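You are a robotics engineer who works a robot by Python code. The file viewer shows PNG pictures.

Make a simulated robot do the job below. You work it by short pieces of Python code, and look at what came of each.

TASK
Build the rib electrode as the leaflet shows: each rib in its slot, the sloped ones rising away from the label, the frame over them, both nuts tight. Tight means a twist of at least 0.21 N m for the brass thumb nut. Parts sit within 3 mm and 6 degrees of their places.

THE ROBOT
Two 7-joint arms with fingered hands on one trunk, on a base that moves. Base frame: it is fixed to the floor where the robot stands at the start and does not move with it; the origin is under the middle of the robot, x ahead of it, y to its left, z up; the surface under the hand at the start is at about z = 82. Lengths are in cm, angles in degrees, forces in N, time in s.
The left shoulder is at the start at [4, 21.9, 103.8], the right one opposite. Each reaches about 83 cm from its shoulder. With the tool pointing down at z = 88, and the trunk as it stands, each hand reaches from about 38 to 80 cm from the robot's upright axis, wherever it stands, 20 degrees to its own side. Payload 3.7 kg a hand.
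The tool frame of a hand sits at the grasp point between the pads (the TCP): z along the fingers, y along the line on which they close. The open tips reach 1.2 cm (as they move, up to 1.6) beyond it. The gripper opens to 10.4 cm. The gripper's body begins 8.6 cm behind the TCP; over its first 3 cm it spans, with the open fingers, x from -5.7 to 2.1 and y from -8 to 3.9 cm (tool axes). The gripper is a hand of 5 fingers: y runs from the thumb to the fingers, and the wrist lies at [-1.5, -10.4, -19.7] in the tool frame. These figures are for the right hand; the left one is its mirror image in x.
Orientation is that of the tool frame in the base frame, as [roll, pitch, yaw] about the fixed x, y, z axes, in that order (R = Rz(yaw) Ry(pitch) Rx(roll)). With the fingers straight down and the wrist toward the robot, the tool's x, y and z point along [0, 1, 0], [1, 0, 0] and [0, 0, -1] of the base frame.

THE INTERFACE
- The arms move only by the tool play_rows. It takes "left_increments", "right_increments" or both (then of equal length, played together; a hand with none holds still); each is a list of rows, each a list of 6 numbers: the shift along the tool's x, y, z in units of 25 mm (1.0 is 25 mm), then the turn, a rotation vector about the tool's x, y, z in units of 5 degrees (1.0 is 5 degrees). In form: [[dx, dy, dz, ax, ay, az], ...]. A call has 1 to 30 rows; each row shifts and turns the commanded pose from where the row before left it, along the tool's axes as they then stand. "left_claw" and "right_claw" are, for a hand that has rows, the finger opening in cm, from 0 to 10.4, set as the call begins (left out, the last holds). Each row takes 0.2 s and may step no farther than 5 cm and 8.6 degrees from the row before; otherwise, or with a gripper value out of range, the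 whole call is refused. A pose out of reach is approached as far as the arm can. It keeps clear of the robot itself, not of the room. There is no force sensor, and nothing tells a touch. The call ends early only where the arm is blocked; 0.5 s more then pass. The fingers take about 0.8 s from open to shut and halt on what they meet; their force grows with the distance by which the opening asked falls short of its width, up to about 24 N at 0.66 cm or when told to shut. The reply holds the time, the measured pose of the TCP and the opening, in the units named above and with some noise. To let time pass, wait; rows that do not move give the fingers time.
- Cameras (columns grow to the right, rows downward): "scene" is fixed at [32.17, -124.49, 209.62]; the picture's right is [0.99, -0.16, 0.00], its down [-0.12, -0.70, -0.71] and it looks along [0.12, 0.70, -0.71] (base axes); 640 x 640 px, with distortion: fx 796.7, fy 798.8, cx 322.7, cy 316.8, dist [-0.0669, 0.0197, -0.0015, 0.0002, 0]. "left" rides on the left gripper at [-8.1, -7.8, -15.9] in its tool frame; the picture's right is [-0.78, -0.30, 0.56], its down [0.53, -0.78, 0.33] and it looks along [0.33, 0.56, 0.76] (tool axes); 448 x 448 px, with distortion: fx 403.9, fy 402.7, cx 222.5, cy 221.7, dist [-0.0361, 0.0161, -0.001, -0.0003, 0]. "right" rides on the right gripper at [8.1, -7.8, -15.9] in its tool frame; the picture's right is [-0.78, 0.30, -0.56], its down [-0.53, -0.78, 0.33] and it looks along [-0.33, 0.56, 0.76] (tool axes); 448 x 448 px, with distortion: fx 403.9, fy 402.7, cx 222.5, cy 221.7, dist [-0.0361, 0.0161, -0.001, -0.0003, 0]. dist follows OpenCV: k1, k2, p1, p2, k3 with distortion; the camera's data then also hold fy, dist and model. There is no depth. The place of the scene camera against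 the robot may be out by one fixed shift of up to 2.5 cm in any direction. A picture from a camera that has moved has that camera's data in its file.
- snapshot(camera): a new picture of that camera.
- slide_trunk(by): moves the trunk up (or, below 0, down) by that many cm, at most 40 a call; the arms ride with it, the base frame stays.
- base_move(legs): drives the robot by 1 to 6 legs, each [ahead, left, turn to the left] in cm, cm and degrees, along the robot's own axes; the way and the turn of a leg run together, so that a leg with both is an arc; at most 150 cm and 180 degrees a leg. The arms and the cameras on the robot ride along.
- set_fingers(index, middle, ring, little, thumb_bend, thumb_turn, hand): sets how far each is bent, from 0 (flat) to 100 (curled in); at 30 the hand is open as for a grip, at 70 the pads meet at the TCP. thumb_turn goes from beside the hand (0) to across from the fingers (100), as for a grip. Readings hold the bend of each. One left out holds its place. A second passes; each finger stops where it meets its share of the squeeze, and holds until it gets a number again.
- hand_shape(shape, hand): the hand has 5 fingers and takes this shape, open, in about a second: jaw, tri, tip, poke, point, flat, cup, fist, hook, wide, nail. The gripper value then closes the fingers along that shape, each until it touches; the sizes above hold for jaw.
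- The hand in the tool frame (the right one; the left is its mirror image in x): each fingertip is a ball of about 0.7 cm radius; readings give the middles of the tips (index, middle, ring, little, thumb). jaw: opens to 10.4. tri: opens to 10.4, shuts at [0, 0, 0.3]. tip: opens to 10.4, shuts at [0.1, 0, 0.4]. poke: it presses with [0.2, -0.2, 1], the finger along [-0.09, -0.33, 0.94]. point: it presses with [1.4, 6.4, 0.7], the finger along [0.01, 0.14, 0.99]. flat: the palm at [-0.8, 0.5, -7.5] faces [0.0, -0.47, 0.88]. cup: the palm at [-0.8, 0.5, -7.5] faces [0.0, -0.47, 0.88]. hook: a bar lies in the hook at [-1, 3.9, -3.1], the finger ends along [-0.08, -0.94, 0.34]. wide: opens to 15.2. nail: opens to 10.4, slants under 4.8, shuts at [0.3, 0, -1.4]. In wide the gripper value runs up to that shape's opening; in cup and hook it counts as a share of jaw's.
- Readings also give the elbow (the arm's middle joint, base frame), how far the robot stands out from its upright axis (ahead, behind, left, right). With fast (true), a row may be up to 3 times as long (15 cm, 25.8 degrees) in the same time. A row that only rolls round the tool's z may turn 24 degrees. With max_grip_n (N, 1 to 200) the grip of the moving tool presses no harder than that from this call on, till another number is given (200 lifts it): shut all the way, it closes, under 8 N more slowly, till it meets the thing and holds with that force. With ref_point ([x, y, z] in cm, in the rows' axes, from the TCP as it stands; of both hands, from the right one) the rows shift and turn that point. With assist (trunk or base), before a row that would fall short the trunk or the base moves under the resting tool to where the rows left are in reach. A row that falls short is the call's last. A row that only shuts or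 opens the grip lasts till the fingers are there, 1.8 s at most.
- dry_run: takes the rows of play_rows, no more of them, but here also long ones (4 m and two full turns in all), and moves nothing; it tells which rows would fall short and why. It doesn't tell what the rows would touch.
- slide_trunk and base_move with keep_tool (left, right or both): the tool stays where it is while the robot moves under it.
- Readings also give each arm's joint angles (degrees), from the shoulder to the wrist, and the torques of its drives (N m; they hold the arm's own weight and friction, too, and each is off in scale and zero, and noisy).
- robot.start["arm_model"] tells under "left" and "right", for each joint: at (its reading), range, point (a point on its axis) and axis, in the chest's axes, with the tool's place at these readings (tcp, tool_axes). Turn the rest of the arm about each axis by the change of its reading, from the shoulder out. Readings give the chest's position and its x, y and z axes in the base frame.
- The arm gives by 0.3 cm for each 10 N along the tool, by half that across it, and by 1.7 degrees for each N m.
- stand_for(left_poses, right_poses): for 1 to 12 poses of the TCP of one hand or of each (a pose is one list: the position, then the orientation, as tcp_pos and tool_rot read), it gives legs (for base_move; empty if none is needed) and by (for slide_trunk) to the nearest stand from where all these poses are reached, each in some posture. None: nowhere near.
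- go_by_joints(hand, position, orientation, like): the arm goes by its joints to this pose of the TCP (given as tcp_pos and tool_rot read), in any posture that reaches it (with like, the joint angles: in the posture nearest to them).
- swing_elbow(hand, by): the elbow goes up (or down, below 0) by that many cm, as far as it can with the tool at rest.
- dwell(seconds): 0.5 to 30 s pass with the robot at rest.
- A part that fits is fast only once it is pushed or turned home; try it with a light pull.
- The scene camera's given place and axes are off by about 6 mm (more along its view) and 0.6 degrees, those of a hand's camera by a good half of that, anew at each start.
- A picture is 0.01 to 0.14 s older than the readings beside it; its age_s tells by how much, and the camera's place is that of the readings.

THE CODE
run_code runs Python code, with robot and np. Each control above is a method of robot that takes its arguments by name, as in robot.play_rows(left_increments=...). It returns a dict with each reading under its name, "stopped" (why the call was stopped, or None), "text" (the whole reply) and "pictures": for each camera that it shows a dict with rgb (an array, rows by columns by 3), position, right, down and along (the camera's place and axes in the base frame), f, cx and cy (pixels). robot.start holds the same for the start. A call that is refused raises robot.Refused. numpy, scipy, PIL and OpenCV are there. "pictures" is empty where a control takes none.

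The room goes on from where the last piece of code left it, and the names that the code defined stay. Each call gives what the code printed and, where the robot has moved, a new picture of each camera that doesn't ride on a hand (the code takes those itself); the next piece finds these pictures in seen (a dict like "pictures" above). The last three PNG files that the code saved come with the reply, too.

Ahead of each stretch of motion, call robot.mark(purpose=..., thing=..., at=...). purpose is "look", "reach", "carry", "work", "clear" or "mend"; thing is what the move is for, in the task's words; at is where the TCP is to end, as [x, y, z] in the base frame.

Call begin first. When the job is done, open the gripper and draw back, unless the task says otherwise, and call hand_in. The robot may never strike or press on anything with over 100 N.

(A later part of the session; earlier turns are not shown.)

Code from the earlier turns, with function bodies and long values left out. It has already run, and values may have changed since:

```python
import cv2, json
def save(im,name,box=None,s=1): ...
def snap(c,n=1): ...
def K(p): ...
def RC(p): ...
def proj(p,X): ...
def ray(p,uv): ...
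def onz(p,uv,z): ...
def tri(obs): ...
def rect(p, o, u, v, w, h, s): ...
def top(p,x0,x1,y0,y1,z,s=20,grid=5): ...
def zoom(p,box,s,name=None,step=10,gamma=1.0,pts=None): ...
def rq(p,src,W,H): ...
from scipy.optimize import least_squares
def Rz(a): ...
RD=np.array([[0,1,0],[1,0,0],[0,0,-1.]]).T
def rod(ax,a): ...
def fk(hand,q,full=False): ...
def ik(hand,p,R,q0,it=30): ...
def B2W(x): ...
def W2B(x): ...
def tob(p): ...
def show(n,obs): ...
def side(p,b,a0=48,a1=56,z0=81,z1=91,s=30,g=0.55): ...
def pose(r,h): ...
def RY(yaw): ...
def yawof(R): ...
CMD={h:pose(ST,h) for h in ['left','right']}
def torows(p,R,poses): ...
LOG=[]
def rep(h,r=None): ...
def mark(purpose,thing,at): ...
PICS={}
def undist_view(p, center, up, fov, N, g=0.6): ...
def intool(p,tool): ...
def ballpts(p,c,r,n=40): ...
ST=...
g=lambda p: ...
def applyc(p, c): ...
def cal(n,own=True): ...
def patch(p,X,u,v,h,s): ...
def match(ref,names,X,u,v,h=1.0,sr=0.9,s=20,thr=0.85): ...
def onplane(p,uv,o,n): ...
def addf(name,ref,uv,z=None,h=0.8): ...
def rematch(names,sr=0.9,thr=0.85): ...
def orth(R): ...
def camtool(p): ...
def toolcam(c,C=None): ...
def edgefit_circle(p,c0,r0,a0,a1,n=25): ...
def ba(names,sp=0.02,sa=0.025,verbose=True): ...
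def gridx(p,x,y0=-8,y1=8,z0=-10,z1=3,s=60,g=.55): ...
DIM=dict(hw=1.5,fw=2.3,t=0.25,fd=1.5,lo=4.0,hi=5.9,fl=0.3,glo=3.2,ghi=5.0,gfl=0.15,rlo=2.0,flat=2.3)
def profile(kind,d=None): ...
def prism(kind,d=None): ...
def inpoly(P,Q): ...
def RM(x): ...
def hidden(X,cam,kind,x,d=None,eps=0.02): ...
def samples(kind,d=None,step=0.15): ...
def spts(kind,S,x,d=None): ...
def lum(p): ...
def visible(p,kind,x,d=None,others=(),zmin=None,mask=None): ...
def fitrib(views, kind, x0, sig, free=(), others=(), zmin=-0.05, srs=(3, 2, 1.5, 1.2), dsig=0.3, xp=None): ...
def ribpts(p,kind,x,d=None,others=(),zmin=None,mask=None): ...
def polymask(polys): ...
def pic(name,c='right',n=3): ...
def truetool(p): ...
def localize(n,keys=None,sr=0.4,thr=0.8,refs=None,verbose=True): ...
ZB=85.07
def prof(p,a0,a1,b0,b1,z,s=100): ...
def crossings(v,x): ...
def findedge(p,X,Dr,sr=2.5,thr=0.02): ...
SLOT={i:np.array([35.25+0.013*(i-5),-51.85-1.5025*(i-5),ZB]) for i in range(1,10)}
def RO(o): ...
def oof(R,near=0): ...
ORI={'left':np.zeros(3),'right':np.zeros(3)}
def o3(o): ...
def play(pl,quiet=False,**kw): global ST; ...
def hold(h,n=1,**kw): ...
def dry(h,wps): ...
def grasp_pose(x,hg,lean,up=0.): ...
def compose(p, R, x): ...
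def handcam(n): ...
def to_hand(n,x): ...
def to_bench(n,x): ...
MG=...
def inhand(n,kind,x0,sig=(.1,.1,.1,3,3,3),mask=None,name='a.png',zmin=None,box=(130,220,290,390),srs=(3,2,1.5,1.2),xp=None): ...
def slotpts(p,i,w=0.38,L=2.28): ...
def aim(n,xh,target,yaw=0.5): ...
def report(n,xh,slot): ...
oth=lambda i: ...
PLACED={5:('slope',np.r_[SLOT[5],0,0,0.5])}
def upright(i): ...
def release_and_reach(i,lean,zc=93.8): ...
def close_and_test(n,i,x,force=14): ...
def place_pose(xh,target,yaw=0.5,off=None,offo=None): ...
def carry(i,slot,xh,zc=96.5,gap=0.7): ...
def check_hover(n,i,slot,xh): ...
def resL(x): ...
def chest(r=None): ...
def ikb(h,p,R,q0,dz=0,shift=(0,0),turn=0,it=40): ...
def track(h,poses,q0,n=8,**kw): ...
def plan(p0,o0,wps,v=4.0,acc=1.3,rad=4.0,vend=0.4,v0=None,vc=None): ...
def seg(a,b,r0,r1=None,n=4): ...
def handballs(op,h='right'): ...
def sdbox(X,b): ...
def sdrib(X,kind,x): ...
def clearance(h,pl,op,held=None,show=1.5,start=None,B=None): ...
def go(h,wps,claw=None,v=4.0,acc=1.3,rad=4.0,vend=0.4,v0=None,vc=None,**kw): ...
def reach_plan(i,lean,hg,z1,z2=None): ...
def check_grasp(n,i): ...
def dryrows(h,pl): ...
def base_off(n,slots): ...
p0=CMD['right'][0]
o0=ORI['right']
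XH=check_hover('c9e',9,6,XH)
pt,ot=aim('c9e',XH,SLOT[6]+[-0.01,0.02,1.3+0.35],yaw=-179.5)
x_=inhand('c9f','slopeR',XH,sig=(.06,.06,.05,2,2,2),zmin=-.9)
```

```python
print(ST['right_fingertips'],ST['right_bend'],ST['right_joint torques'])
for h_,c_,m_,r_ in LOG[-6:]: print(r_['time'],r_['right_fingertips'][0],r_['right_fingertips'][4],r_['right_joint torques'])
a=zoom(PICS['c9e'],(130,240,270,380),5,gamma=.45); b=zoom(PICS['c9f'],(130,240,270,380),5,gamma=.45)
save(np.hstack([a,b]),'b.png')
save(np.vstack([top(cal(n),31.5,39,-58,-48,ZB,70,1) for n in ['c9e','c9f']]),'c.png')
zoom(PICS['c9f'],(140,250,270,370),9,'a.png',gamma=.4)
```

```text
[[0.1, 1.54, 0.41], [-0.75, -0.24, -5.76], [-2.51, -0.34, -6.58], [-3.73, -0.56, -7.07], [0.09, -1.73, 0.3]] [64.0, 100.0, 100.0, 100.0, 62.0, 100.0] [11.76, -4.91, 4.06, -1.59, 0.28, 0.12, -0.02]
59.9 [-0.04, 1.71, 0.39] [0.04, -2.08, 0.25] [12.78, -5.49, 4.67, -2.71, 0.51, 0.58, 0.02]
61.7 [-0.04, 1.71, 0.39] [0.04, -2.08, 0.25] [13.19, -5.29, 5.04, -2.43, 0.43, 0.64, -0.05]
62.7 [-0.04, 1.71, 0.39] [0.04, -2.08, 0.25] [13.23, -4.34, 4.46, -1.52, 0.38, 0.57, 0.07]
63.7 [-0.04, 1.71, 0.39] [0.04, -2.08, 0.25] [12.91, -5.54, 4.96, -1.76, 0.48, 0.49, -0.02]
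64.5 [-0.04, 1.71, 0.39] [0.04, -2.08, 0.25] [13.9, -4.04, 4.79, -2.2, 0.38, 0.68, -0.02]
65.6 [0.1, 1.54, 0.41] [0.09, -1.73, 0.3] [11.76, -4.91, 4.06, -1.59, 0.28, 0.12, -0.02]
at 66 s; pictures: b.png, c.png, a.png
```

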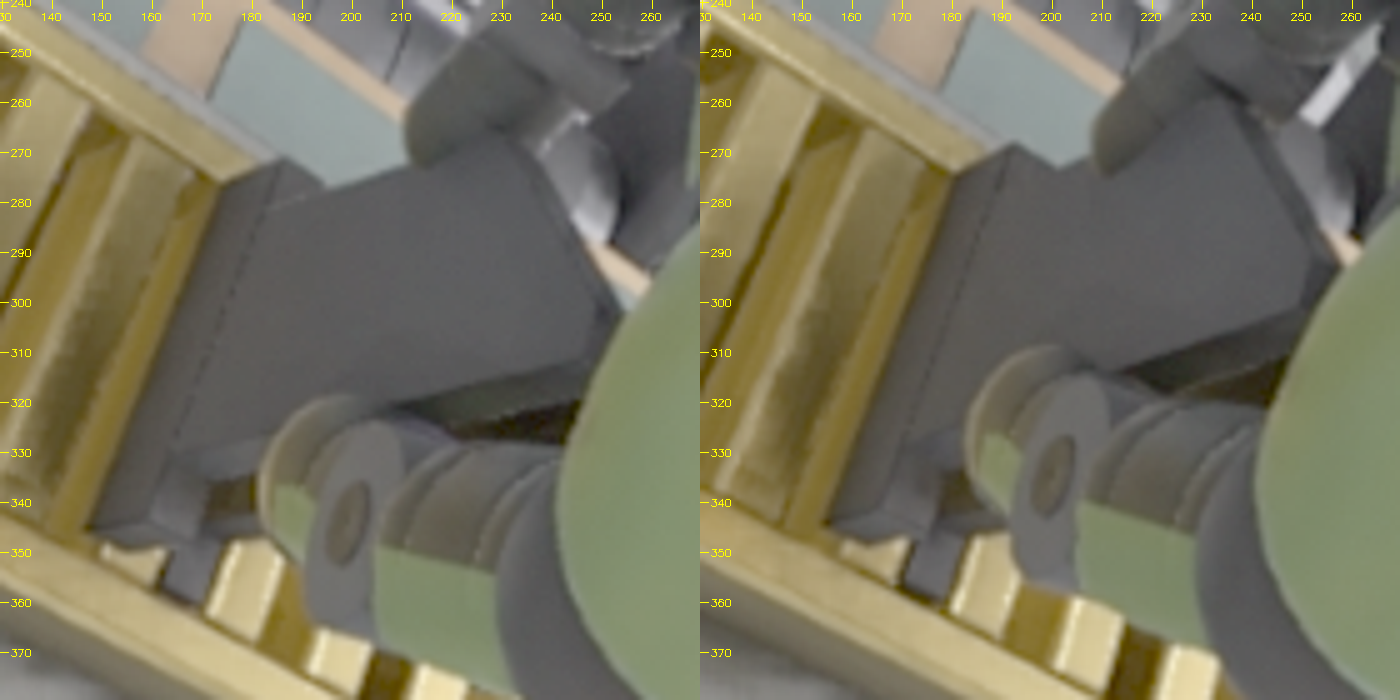

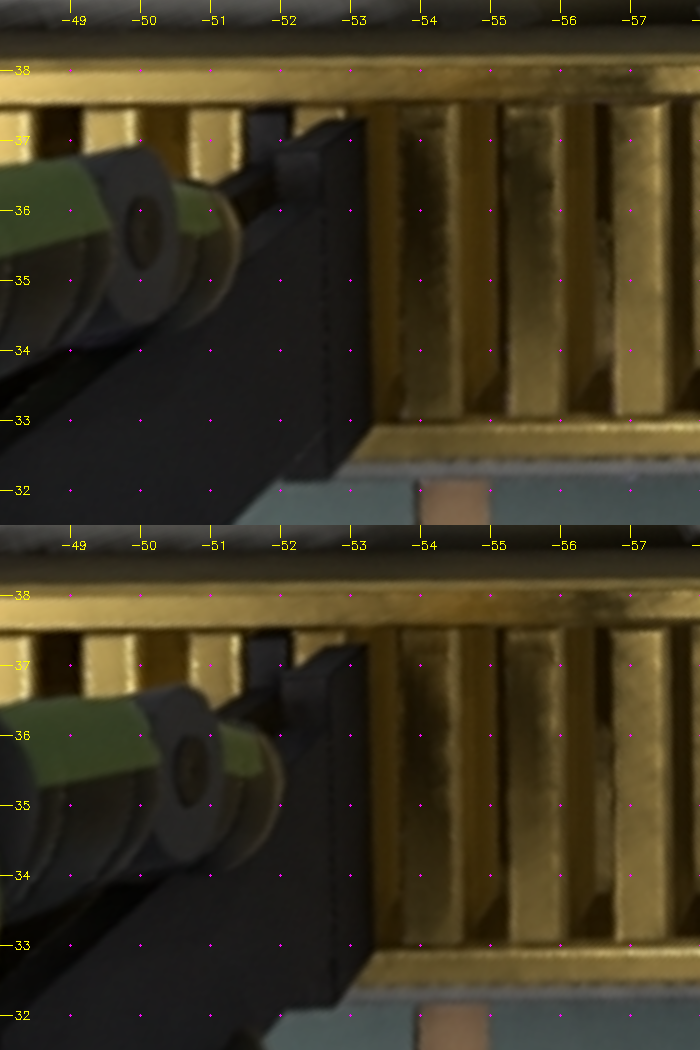

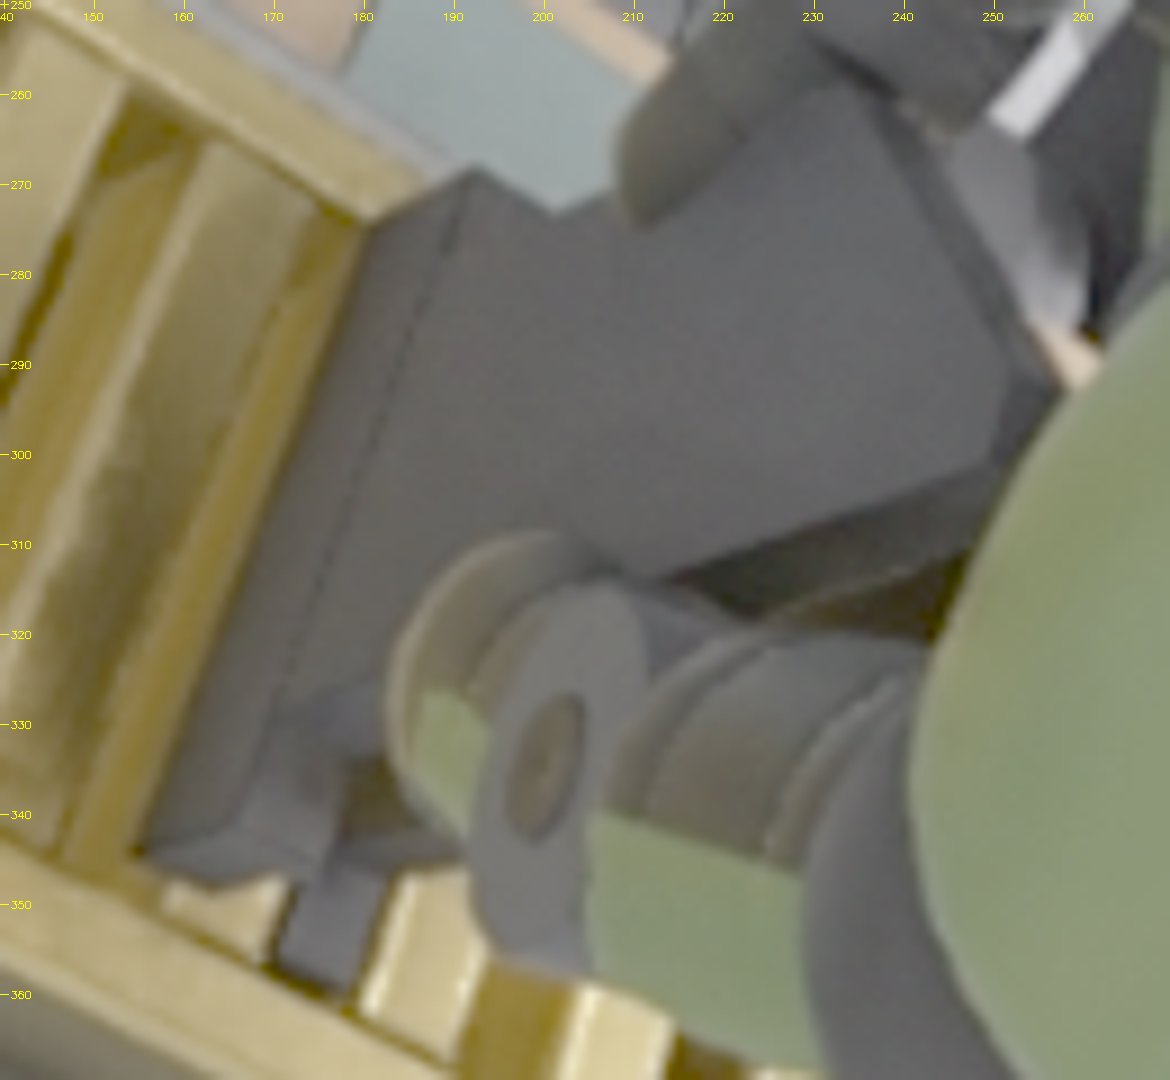

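```python
XH9=XH.copy()
def ribfree(n,kind,x0,zmin=None,mask=None,free=(),srs=(3,2,1.5,1.2)):
    hc=handcam(n); x,d=fitrib([(hc,MG if mask is None else mask)],kind,x0,(1,1,1,8,8,8),zmin=zmin,srs=srs,free=free); return x
x0=np.array([-0.23,0.38,-3.21,5.48,1.19,-0.07])
for n in ['c9','c9b','c9d','c9e']:
    x_=ribfree(n,'slopeR',x0); report(n,x_,6)
x_=ribfree('g9a','slopeR',x0,zmin=-.05); print(to_bench('g9a',x_).round(2))
x0=np.array([-0.19,-0.42,-2.98,-10.3,2.12,-0.12])
for n in ['b2','b3']:
    x_=ribfree(n,'slope',x0); report(n,x_,5)
save(np.vstack([np.hstack([top(cal(n),31.5,39,-56,-50,ZB,70,1) for n in ns]) for ns in [['c9b','c9c','c9d'],['c9e','c9f','c9']]]),'c.png')
```

```text
slopeR x [-0.32  0.43 -3.08  5.07  1.44 -0.33] +- [0.04 0.04 0.09 0.24 0.2  0.39] {} n 124 med 0.25
foot-slot [ 0.17 -0.08  8.17] shoulder-slot [ 0.17 -0.07  9.47] yaw,pitch,roll [179.    0.2   0.4]
slopeR x [-0.25  0.4  -3.16  5.35  1.11 -0.18] +- [0.03 0.03 0.06 0.21 0.16 0.23] {} n 115 med 0.12
foot-slot [-0.02 -0.17  0.68] shoulder-slot [-0.01 -0.17  1.98] yaw,pitch,roll [ 1.797e+02 -3.000e-01  1.000e-01]
slopeR x [-0.28  0.43 -3.15  6.47  1.63  0.16] +- [0.03 0.03 0.07 0.24 0.18 0.27] {} n 110 med 0.15
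foot-slot [-0.11  0.11  0.45] shoulder-slot [-0.1   0.03  1.74] yaw,pitch,roll [-179.2   -0.5   -3.8]
slopeR x [-0.32  0.36 -3.17  5.23  2.23  0.58] +- [0.03 0.03 0.07 0.22 0.17 0.23] {} n 112 med 0.13
foot-slot [0.03 0.1  0.44] shoulder-slot [0.02 0.07 1.74] yaw,pitch,roll [-178.9    0.6   -1.3]
slopeR x [-0.32  0.46 -2.95  4.11  1.21  0.69] +- [0.04 0.04 0.09 0.38 0.26 0.39] {} n 86 med 0.15
[ 51.19 -35.05  84.09  -0.73   1.53   1.18]
slope x [ -0.3   -0.34  -2.79 -10.57   1.7   -0.21] +- [0.05 0.05 0.11 0.18 0.4  0.24] {} n 131 med 0.27
foot-slot [-0.07  0.17  1.71] shoulder-slot [-0.05  0.14  3.01] yaw,pitch,roll [0.7 0.8 1. ]
slope x [ -0.19  -0.43  -2.99 -10.29   2.11  -0.13] +- [0.04 0.05 0.1  0.18 0.42 0.22] {} n 133 med 0.18
foot-slot [ 0.03 -0.04  0.22] shoulder-slot [ 0.02 -0.04  1.52] yaw,pitch,roll [ 0.3 -0.3  0.3]
at 66 s; pictures: c.png
```

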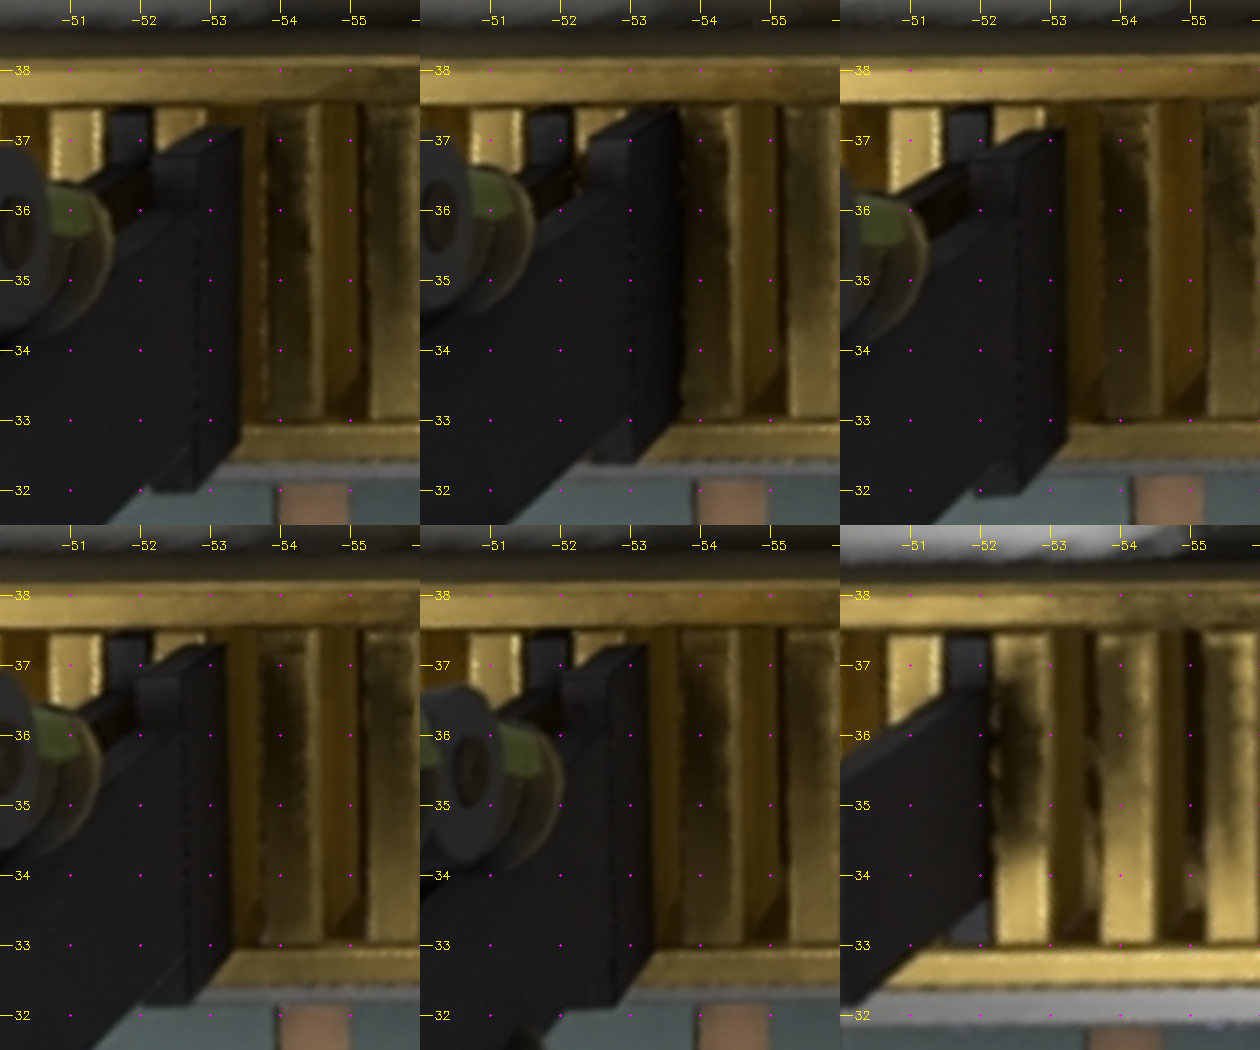

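```python
d=DIM;t_=d['t']
P3=np.array([(-d['fw'],t_,-d['fd']),(-d['fw'],-t_,-d['fd']),(-d['fw'],t_,0),(-d['fw'],-t_,0),(d['fw'],t_,-d['fd']),(d['fw'],t_,0),(d['hw'],t_,d['lo']),(-d['hw'],t_,d['hi']),(-d['hw']+d['fl'],t_,d['hi'])])
U=np.array([(154.5,344.2),(163.4,348.6),(166.5,341.5),(175.3,345.9),(180,274.5),(192.3,268.2),(233.4,259),(249.5,300.8),(252,290.8)])
hc=handcam('c9f')
s=least_squares(lambda x:(proj(hc,P3@RM(x).T+x[:3])-U).ravel(),XH); print(s.x.round(2),s.fun.round(1)); report('c9f',s.x,6)
MG2=polymask([[(448,190),(360,138),(320,144),(280,165),(275,240),(266,262),(258,290),(245,320),(215,312),(203,306),(188,310),(180,325),(182,345),(190,362),(230,380),(280,395),(362,355),(380,448),(448,448)],[(205,255),(205,277),(215,277),(228,262),(225,250)]])
xf=ribfree('c9f','slopeR',s.x,mask=MG2); report('c9f',xf,6)
zoom(hc,(140,250,270,370),9,'a.png',gamma=.4,pts=np.vstack([ribpts(hc,'slopeR',xf,None,(),None,MG2),ribpts(cal('c9f'),'slope',PLACED[5][1],None,[('slopeR',to_bench('c9f',xf))],-.05,MG2)]))
ft=np.array(ST['right_fingertips'])[[0,4]]@RD.T; print('tips in rib frame',((ft-xf[:3])@RM(xf)).round(2).tolist())
S4=pic('S4','scene',6); zoom(S4,(315,385,395,465),12,'b.png',gamma=.5)
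```

```text
[-0.03  0.08 -3.08  1.9   3.31  1.43] [ 0.3  0.6 -0.8  0.1  0.5 -0.2 -0.2 -0.5  0.5 -0.2  0.2  0.1 -0.8  0.
  0.2  0.4  0.2 -0.4]
foot-slot [-0.15  0.3   0.07] shoulder-slot [-0.18  0.23  1.37] yaw,pitch,roll [-178.6    1.4   -3. ]
slopeR x [-0.24  0.3  -2.6   1.2   2.8   0.75] +- [0.03 0.03 0.07 0.2  0.19 0.23] {} n 119 med 0.12
foot-slot [0.06 0.05 0.52] shoulder-slot [ 0.04 -0.03  1.81] yaw,pitch,roll [-179.3    0.9   -3.7]
tips in rib frame [[1.66, -0.18, 2.28], [-1.61, -0.14, 2.23]]
at 66 s; pictures: a.png, b.png
```

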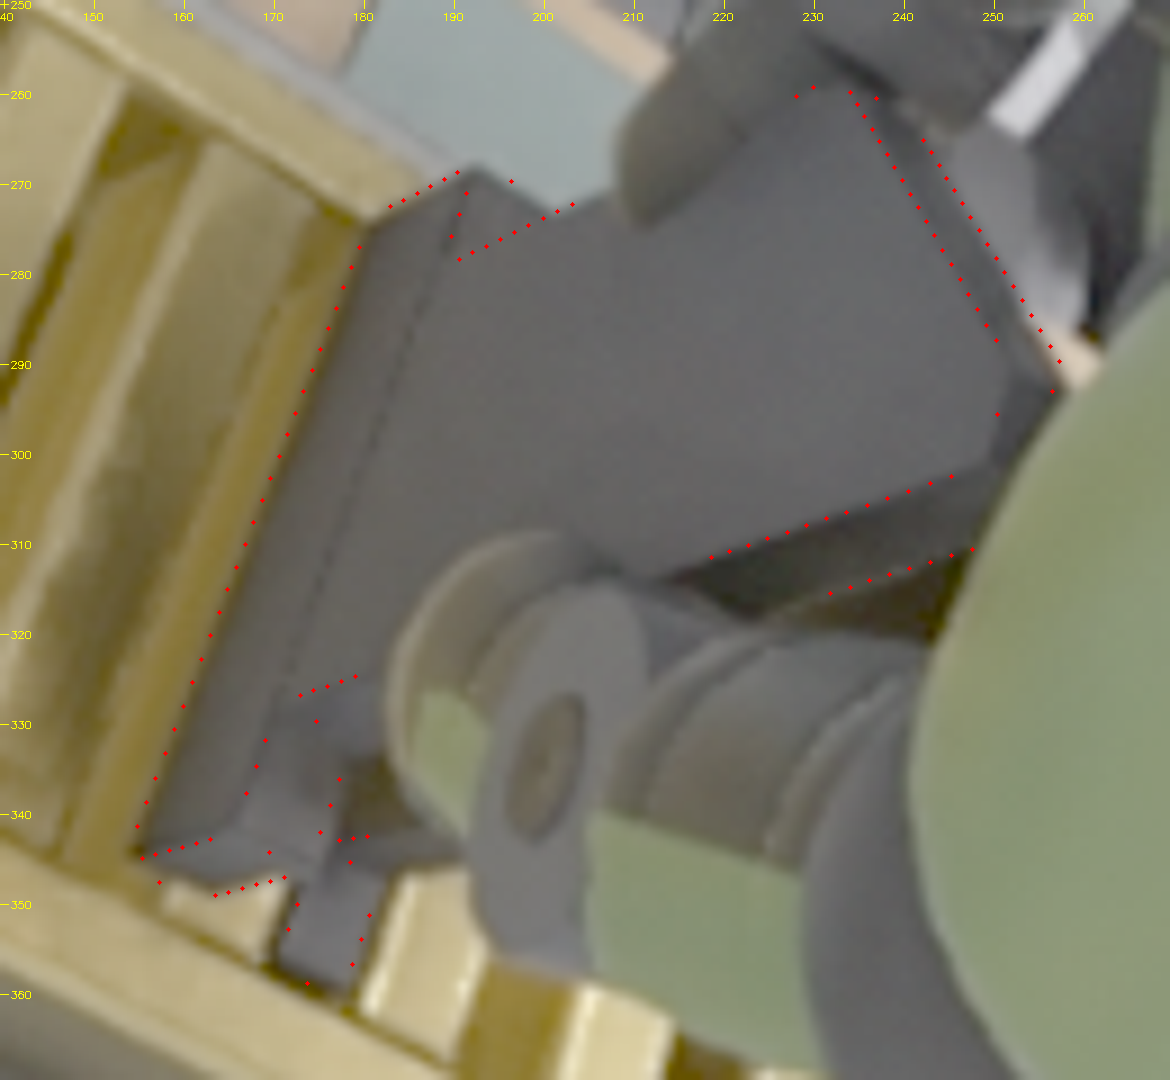

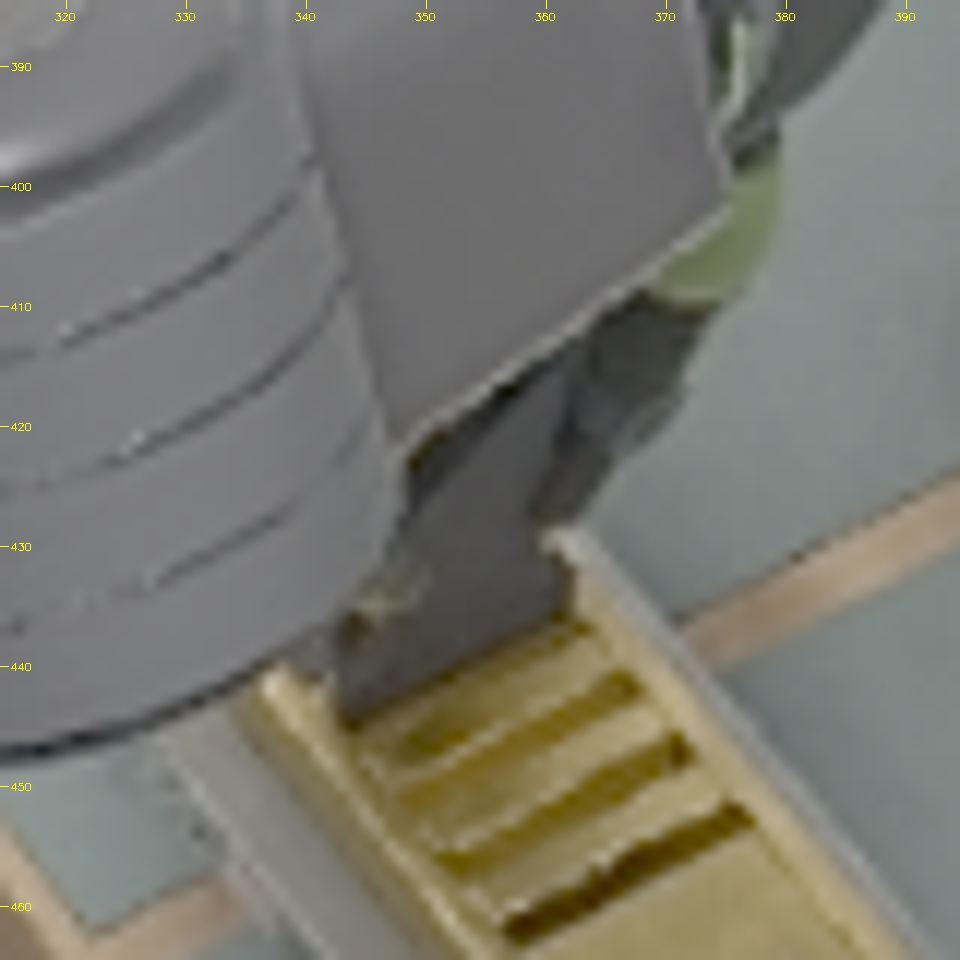

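```python
s4=cal('S4')
xa=to_bench('c9f',s.x); xb_=to_bench('c9f',xf)
ims=[zoom(s4,(335,410,380,455),15,gamma=.5,pts=np.vstack([ribpts(s4,'slopeR',x,None,(),None),slotpts(s4,7)[::2],slotpts(s4,9)[::2]])) for x in (xa,xb_)]
save(np.hstack(ims),'a.png')
MS=np.zeros((640,640),np.uint8); cv2.fillPoly(MS,[np.int32([(300,380),(400,380),(380,425),(361,431),(358,424),(360,414),(352,424),(352,436),(343,438),(300,450)])],1); MS=MS>0
for x0_ in (xa,xb_):
    x,d_=fitrib([(s4,MS),(s4,MS),(s4,MS),(cal('c9f'),MG2)],'slopeR',x0_,(1,1,1,8,8,8),zmin=None,srs=(2,1.5,1.2,1))
    print((x[:3]+RM(x)@[0,0,-1.3]-SLOT[6]).round(2))
save(top(s4,31.5,39,-60,-50,ZB,90,1),'b.png')
```

```text
slopeR x [  35.18  -53.26   86.65    1.64    4.93 -179.04] +- [0.01 0.01 0.02 0.23 0.18 0.21] {} n 304 med 0.12
[-0.06  0.17  0.28]
slopeR x [  35.18  -53.26   86.65    1.67    4.89 -179.02] +- [0.01 0.01 0.02 0.23 0.18 0.21] {} n 304 med 0.13
[-0.06  0.17  0.28]
at 66 s; pictures: a.png, b.png
```

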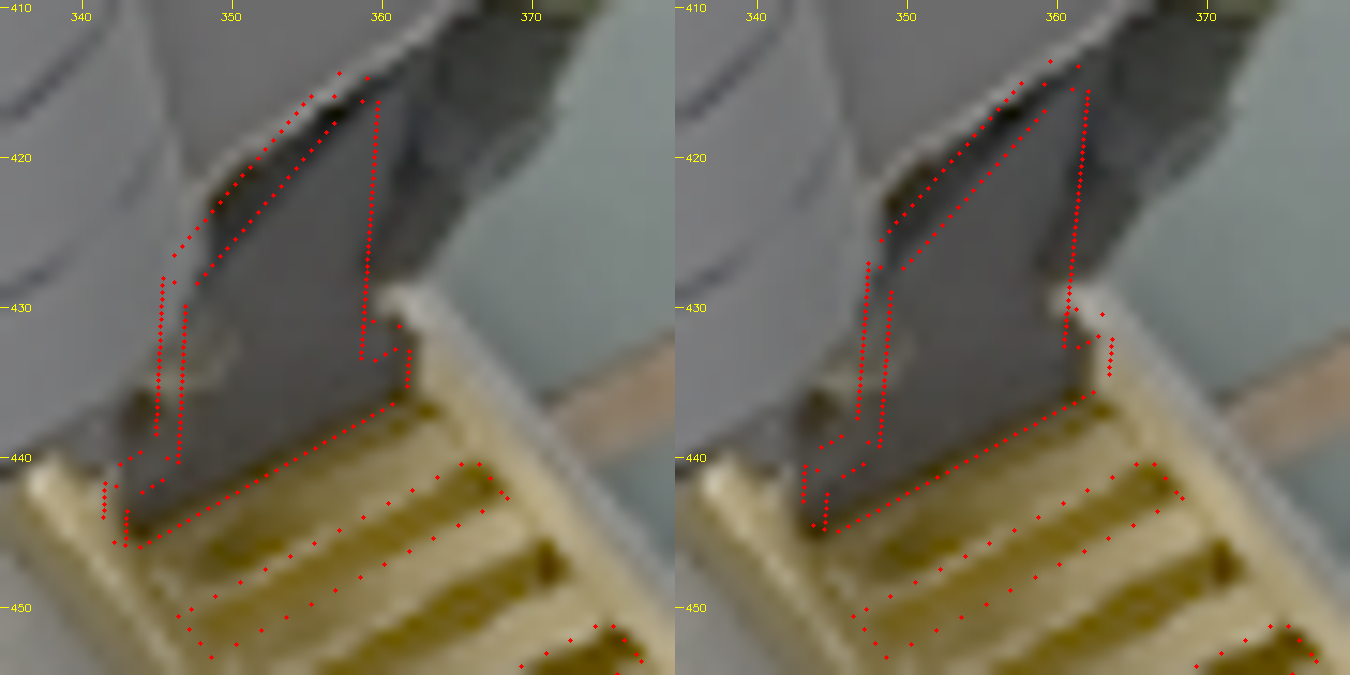

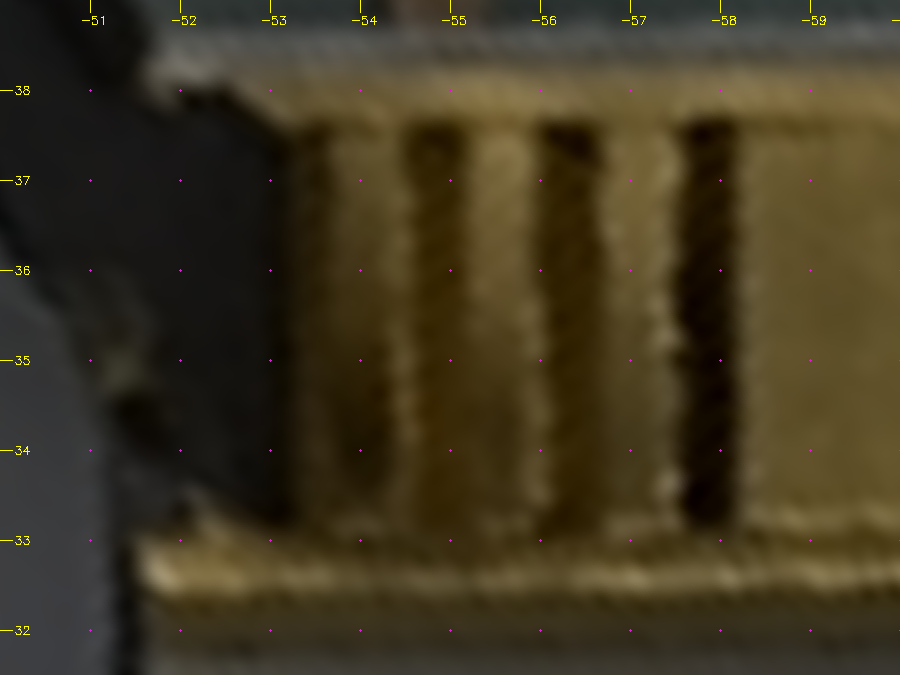

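```python
mark('mend','reversed sloped rib over slot 6',CMD['right'][0]+[0,0,.7])
p0=CMD['right'][0];o0=ORI['right']
play({'right':[(p0+[0,0,z],o0) for z in (.2,.45,.75)]})
print(ST['right_fingertips'],ST['right_joint torques'])
p=pic('c9g');localize('c9g'); S5=pic('S5','scene',6)
save(np.hstack([top(cal(n),31.5,39,-56,-50,ZB,70,1) for n in ['c9f','c9g','S5']]),'c.png')
xf=ribfree('c9g','slopeR',XH9); report('c9g',xf,6)
zoom(handcam('c9g'),(130,240,280,380),7,'a.png',gamma=.4,pts=ribpts(handcam('c9g'),'slopeR',xf,None,(),None,MG))
```

```text
right t 66.7 cmd [ 35.19 -53.34  90.07] yaw -180.3 err [-0.    0.14  0.13] [-0.1 -0.3  0.3] grip 2.06 q [125, 46, -135, 85, -44, 109, 25]
[[0.1, 1.54, 0.41], [-0.75, -0.24, -5.76], [-2.51, -0.34, -6.58], [-3.73, -0.56, -7.07], [-0.02, -1.69, 0.23]] [13.34, -5.31, 5.37, -2.27, 0.5, 0.73, -0.03]
c9g tool by camera [ 35.24 -53.32  89.98] -cmd [ 0.05  0.01 -0.09] [-0.02 -0.26  0.34]
c9g n 3 med 0.36 tool [ 35.12 -53.3   90.04] -cmd [-0.07  0.03 -0.03] [-0.02 -0.2   0.33]
slopeR x [ -0.33   0.35  -3.49 -10.17  -7.66   0.3 ] +- [0.06 0.07 0.2  0.35 0.83 0.4 ] {} n 49 med 0.38
foot-slot [-0.16  0.34  0.22] shoulder-slot [ 0.06 -0.    1.45] yaw,pitch,roll [-178.3   -9.6  -15.3]
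at 67 s; pictures: scene, c.png, a.png
```

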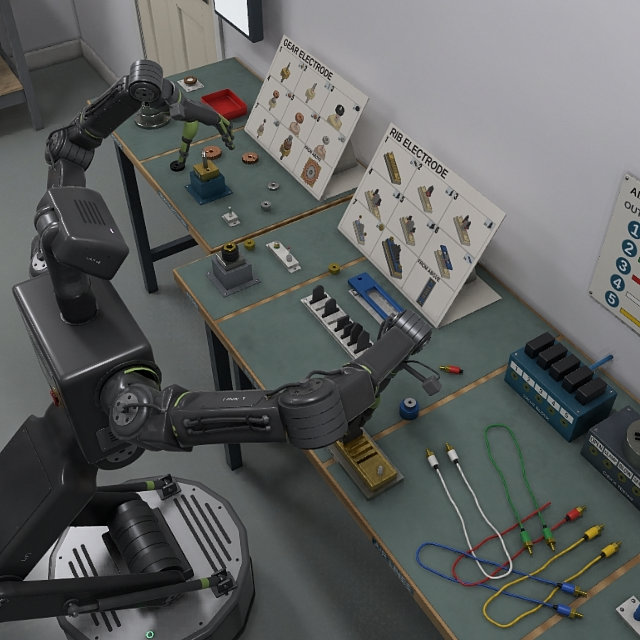

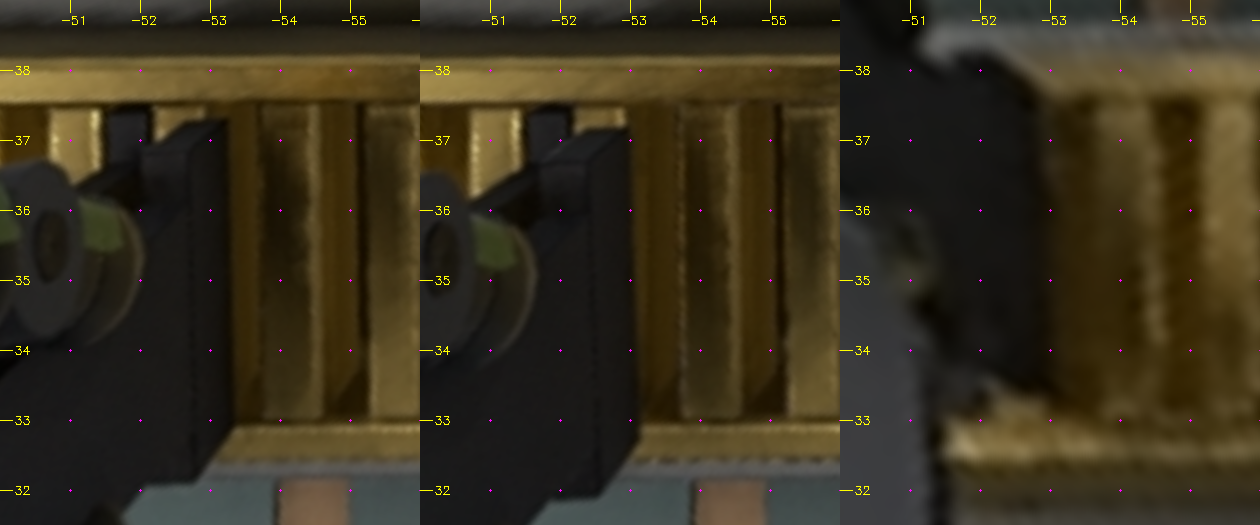

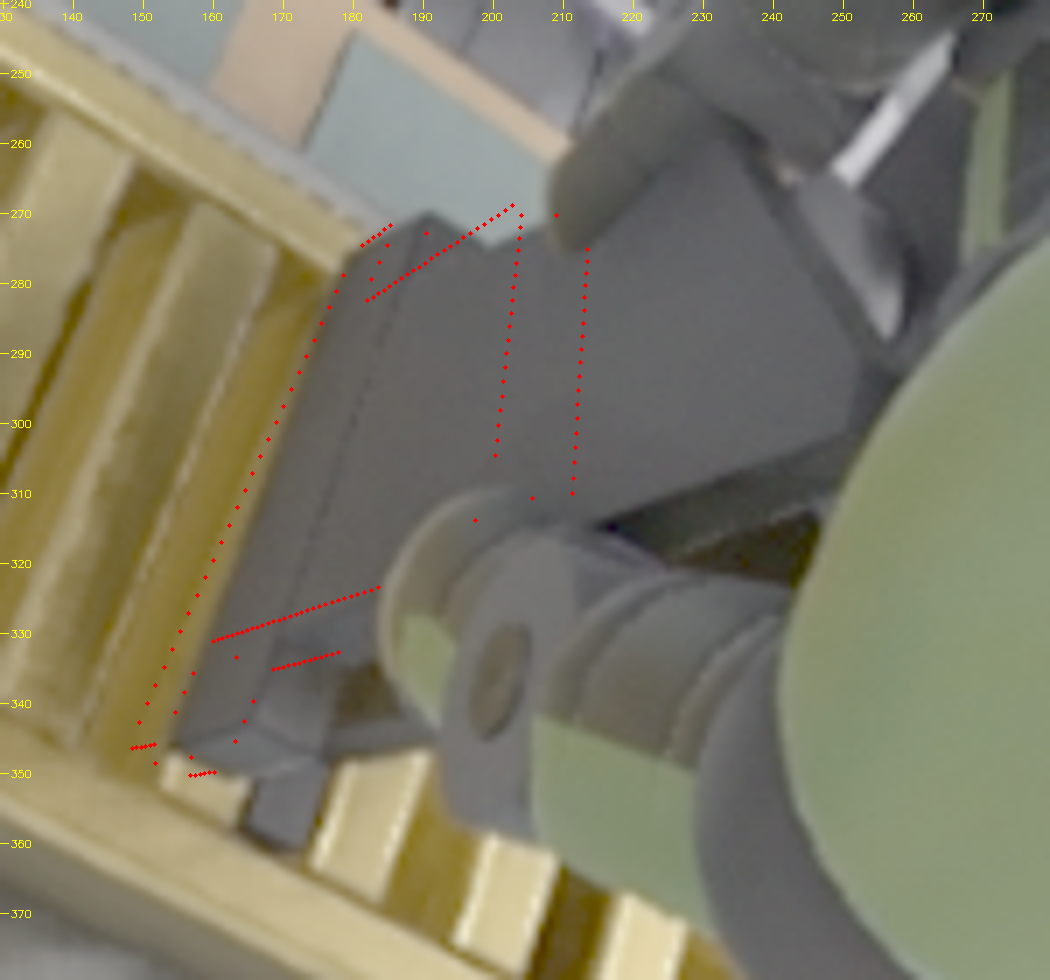

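```python
x0=np.array([-0.03,0.08,-3.1,1.5,3.0,1.0])
xc=inhand('c9f','slopeR',x0,sig=(.3,.3,.005,4,4,4),mask=MG2,name=None); report('c9f',xc,6)
XH=inhand('c9g','slopeR',xc,sig=(.3,.3,.005,4,4,4),mask=MG2,name='a.png'); xb=report('c9g',XH,6)
s5=cal('S5'); zoom(s5,(335,410,380,455),15,'b.png',gamma=.5,pts=np.vstack([ribpts(s5,'slopeR',xb+[.1,0,0,0,0,0],None,(),None),slotpts(s5,7)[::2]]))
```

```text
slopeR x [ 0.01  0.09 -3.1   2.52  3.17  0.83] +- [0.01 0.01 0.   0.12 0.18 0.25] {} n 110 med 0.23
foot-slot [-0.19  0.27  0.05] shoulder-slot [-0.22  0.22  1.35] yaw,pitch,roll [-179.2    1.3   -2.4]
slopeR x [-0.11  0.11 -3.1   2.9   4.39  1.41] +- [0.01 0.01 0.   0.14 0.18 0.29] {} n 110 med 0.25
foot-slot [-0.1   0.25  0.58] shoulder-slot [-0.15  0.21  1.87] yaw,pitch,roll [-178.8    2.3   -2. ]
at 67 s; pictures: a.png, b.png
```

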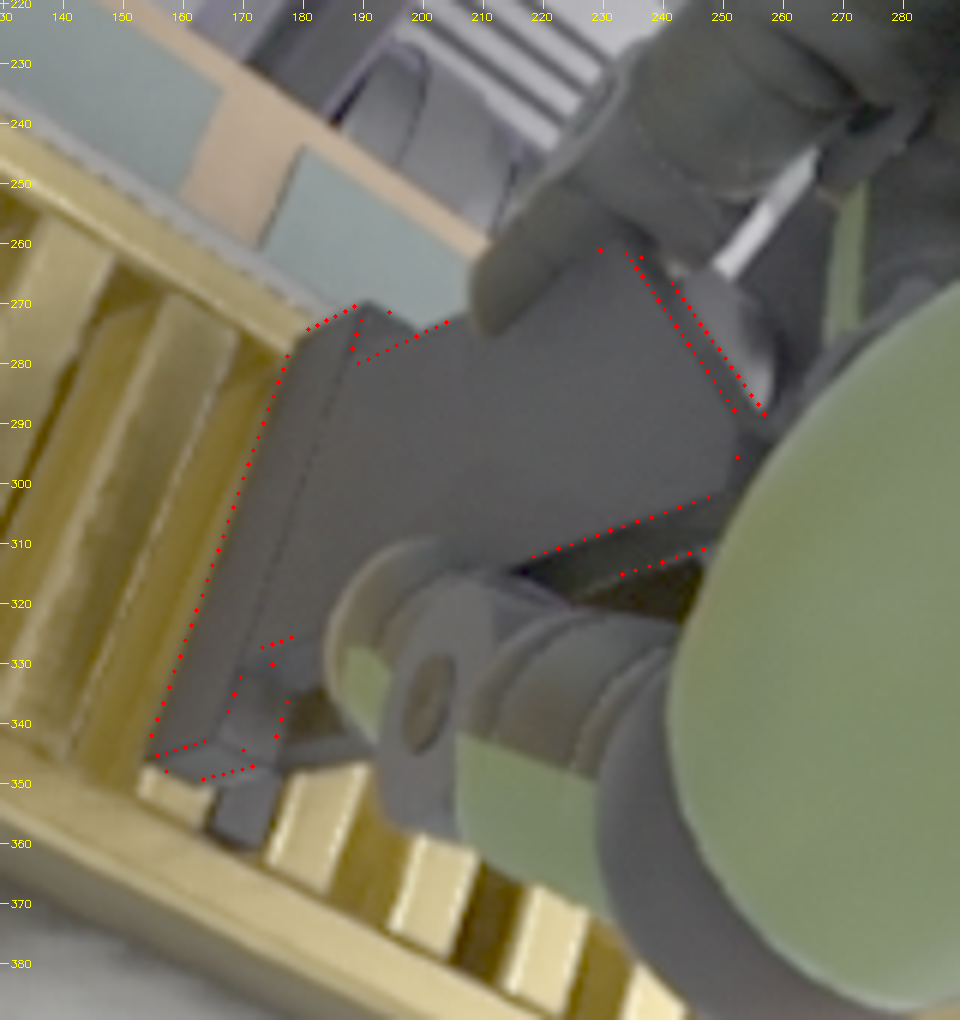

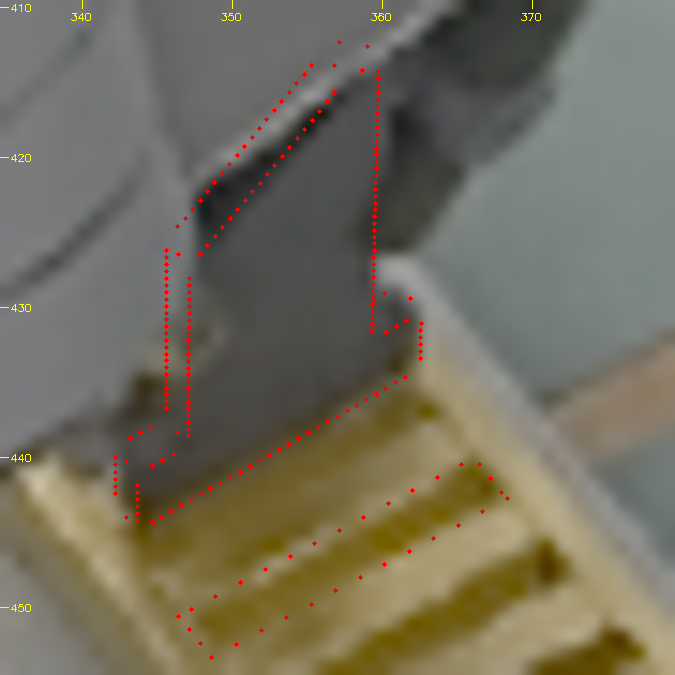

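```python
pt,ot=aim('c9g',XH,SLOT[6]+[-0.02,0.03,1.3+0.35],yaw=-179.5); print(pt-CMD['right'][0],ot)
clearance('right',[(pt,ot),(pt-[0,0,1.65],ot)],2.0)
p0=CMD['right'][0];o0=ORI['right']
mark('carry','reversed sloped rib into slot 6',pt-[0,0,1.65])
play({'right':[((p0+pt)/2+[0,0,.08],(o0+ot)/2),(pt,ot)]})
p=pic('c9h');localize('c9h'); base_off('c9h',[7,8,9])
XH=inhand('c9h','slopeR',XH,sig=(.3,.3,.005,4,4,4),mask=MG2,name='a.png'); xb=report('c9h',XH,6)
save(np.hstack([top(cal(n),31.5,39,-56,-50,ZB,70,1) for n in ['c9g','c9h']]),'c.png')
```

```text
[ 0.25144344 -0.06580181 -0.22320258] [-181.12681187    2.86977338   -4.62392539]
2 rows; hand/slot5 0.04 (row 2.8, part [-1.0, 0.3, -3.2])
right t 67.3 cmd [ 35.44 -53.4   89.85] yaw -181.1 err [-0.05  0.06  0.  ] [ 0.1 -0.  -0. ] grip 2.05 q [123, 44, -136, 83, -43, 110, 26]
c9h tool by camera [ 35.44 -53.33  89.82] -cmd [-0.    0.07 -0.03] [ 0.15 -0.12  0.02]
c9h n 3 med 0.54 tool [ 35.3  -53.43  89.79] -cmd [-0.14 -0.03 -0.06] [ 0.09 -0.07  0.03]
base edges: b (0.02, 36) (-0.01, 36)  a near/far (0.01, 24) (-0.06, 42)
slopeR x [-0.13  0.12 -3.1   2.73  4.47  1.54] +- [0.01 0.01 0.   0.14 0.19 0.27] {} n 113 med 0.30
foot-slot [-0.08 -0.03  0.32] shoulder-slot [-0.07 -0.03  1.62] yaw,pitch,roll [-179.7   -0.    -0.3]
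at 67 s; pictures: scene, a.png, c.png
```

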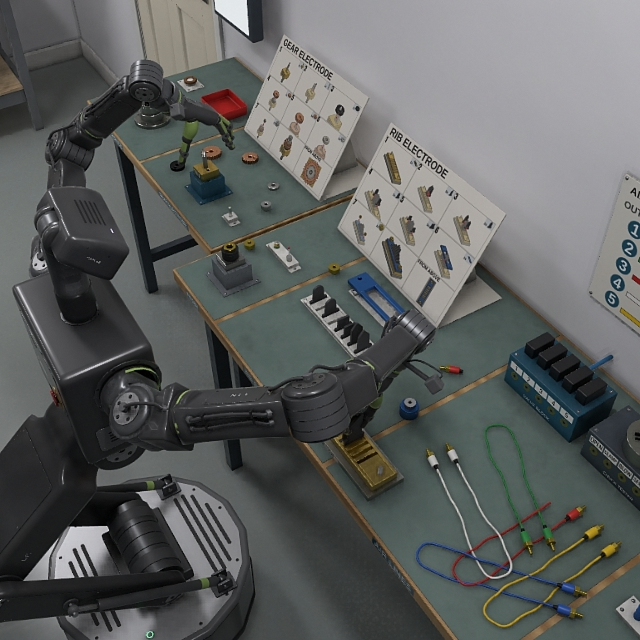

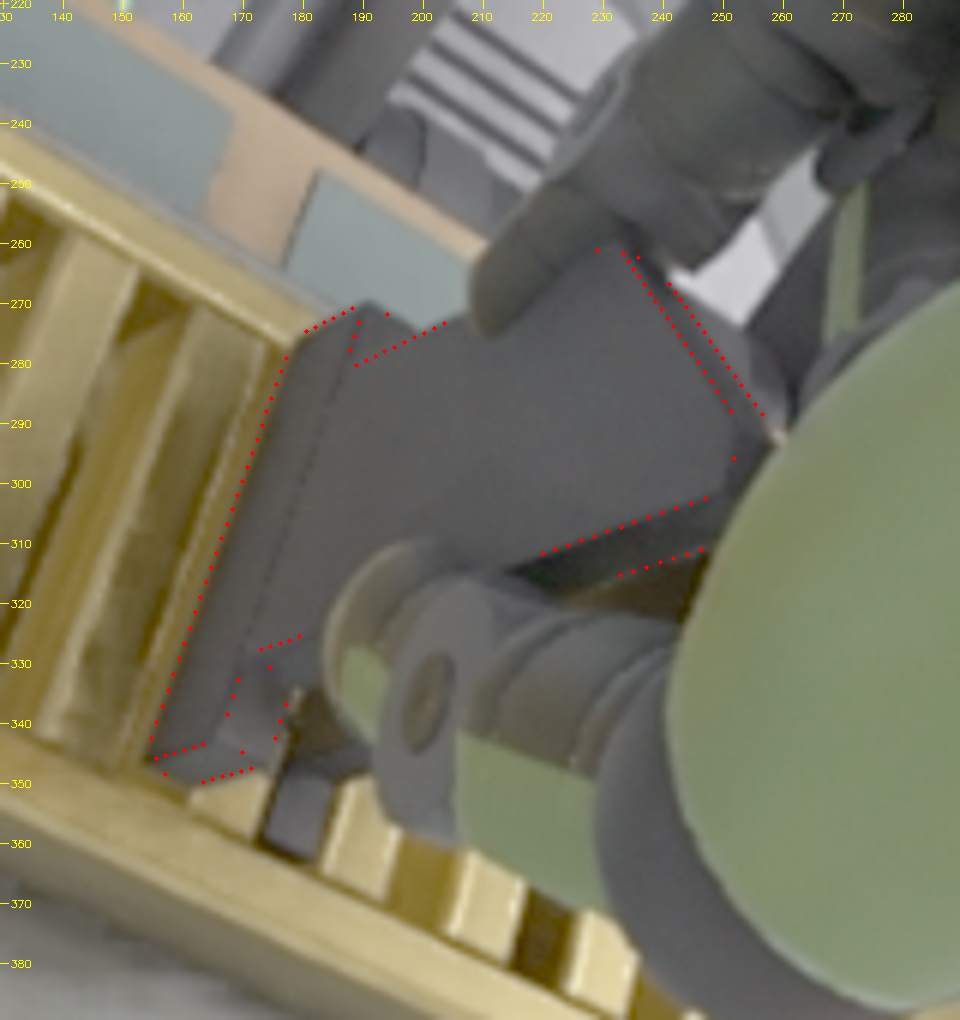

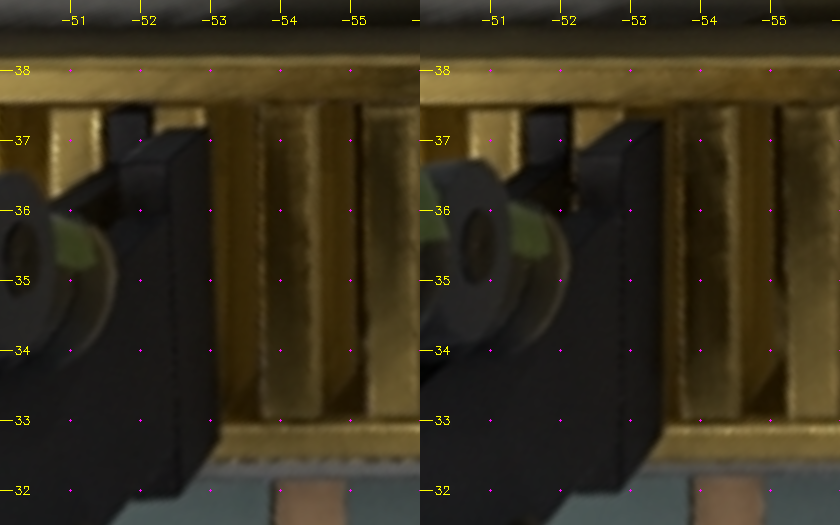

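```python
p0=CMD['right'][0];o0=ORI['right']
play({'right':[(p0+[0.05,0.02,z],o0) for z in (-.08,-.3,-.6)]})
p=pic('c9i');localize('c9i'); base_off('c9i',[7,8,9])
x_=inhand('c9i','slopeR',XH,sig=(.3,.3,.02,4,4,4),mask=MG2,name='a.png',zmin=-.8); xb=report('c9i',x_,6)
save(np.hstack([top(cal(n),31.5,39,-56,-50,ZB,70,1) for n in ['c9h','c9i']]),'c.png')
```

```text
right t 68.2 cmd [ 35.49 -53.38  89.25] yaw -181.1 err [-0.05  0.1   0.2 ] [ 0.1 -0.1 -0. ] grip 1.97 q [122, 44, -136, 83, -43, 110, 26]
c9i tool by camera [ 35.42 -53.27  89.36] -cmd [-0.07  0.12  0.11] [ 0.08 -0.11  0.18]
c9i n 3 med 0.40 tool [ 35.37 -53.3   89.32] -cmd [-0.12  0.08  0.07] [ 0.04 -0.09  0.16]
base edges: b (0.01, 36) (-0.02, 35)  a near/far (0.0, 23) (-0.07, 33)
slopeR x [-0.18  0.22 -3.1   5.56  4.91  2.28] +- [0.02 0.02 0.02 0.24 0.22 0.34] {} n 61 med 0.33
foot-slot [ 0.05 -0.07 -0.16] shoulder-slot [ 0.04 -0.01  1.14] yaw,pitch,roll [-178.7    0.4    2.6]
at 68 s; pictures: scene, a.png, c.png
```

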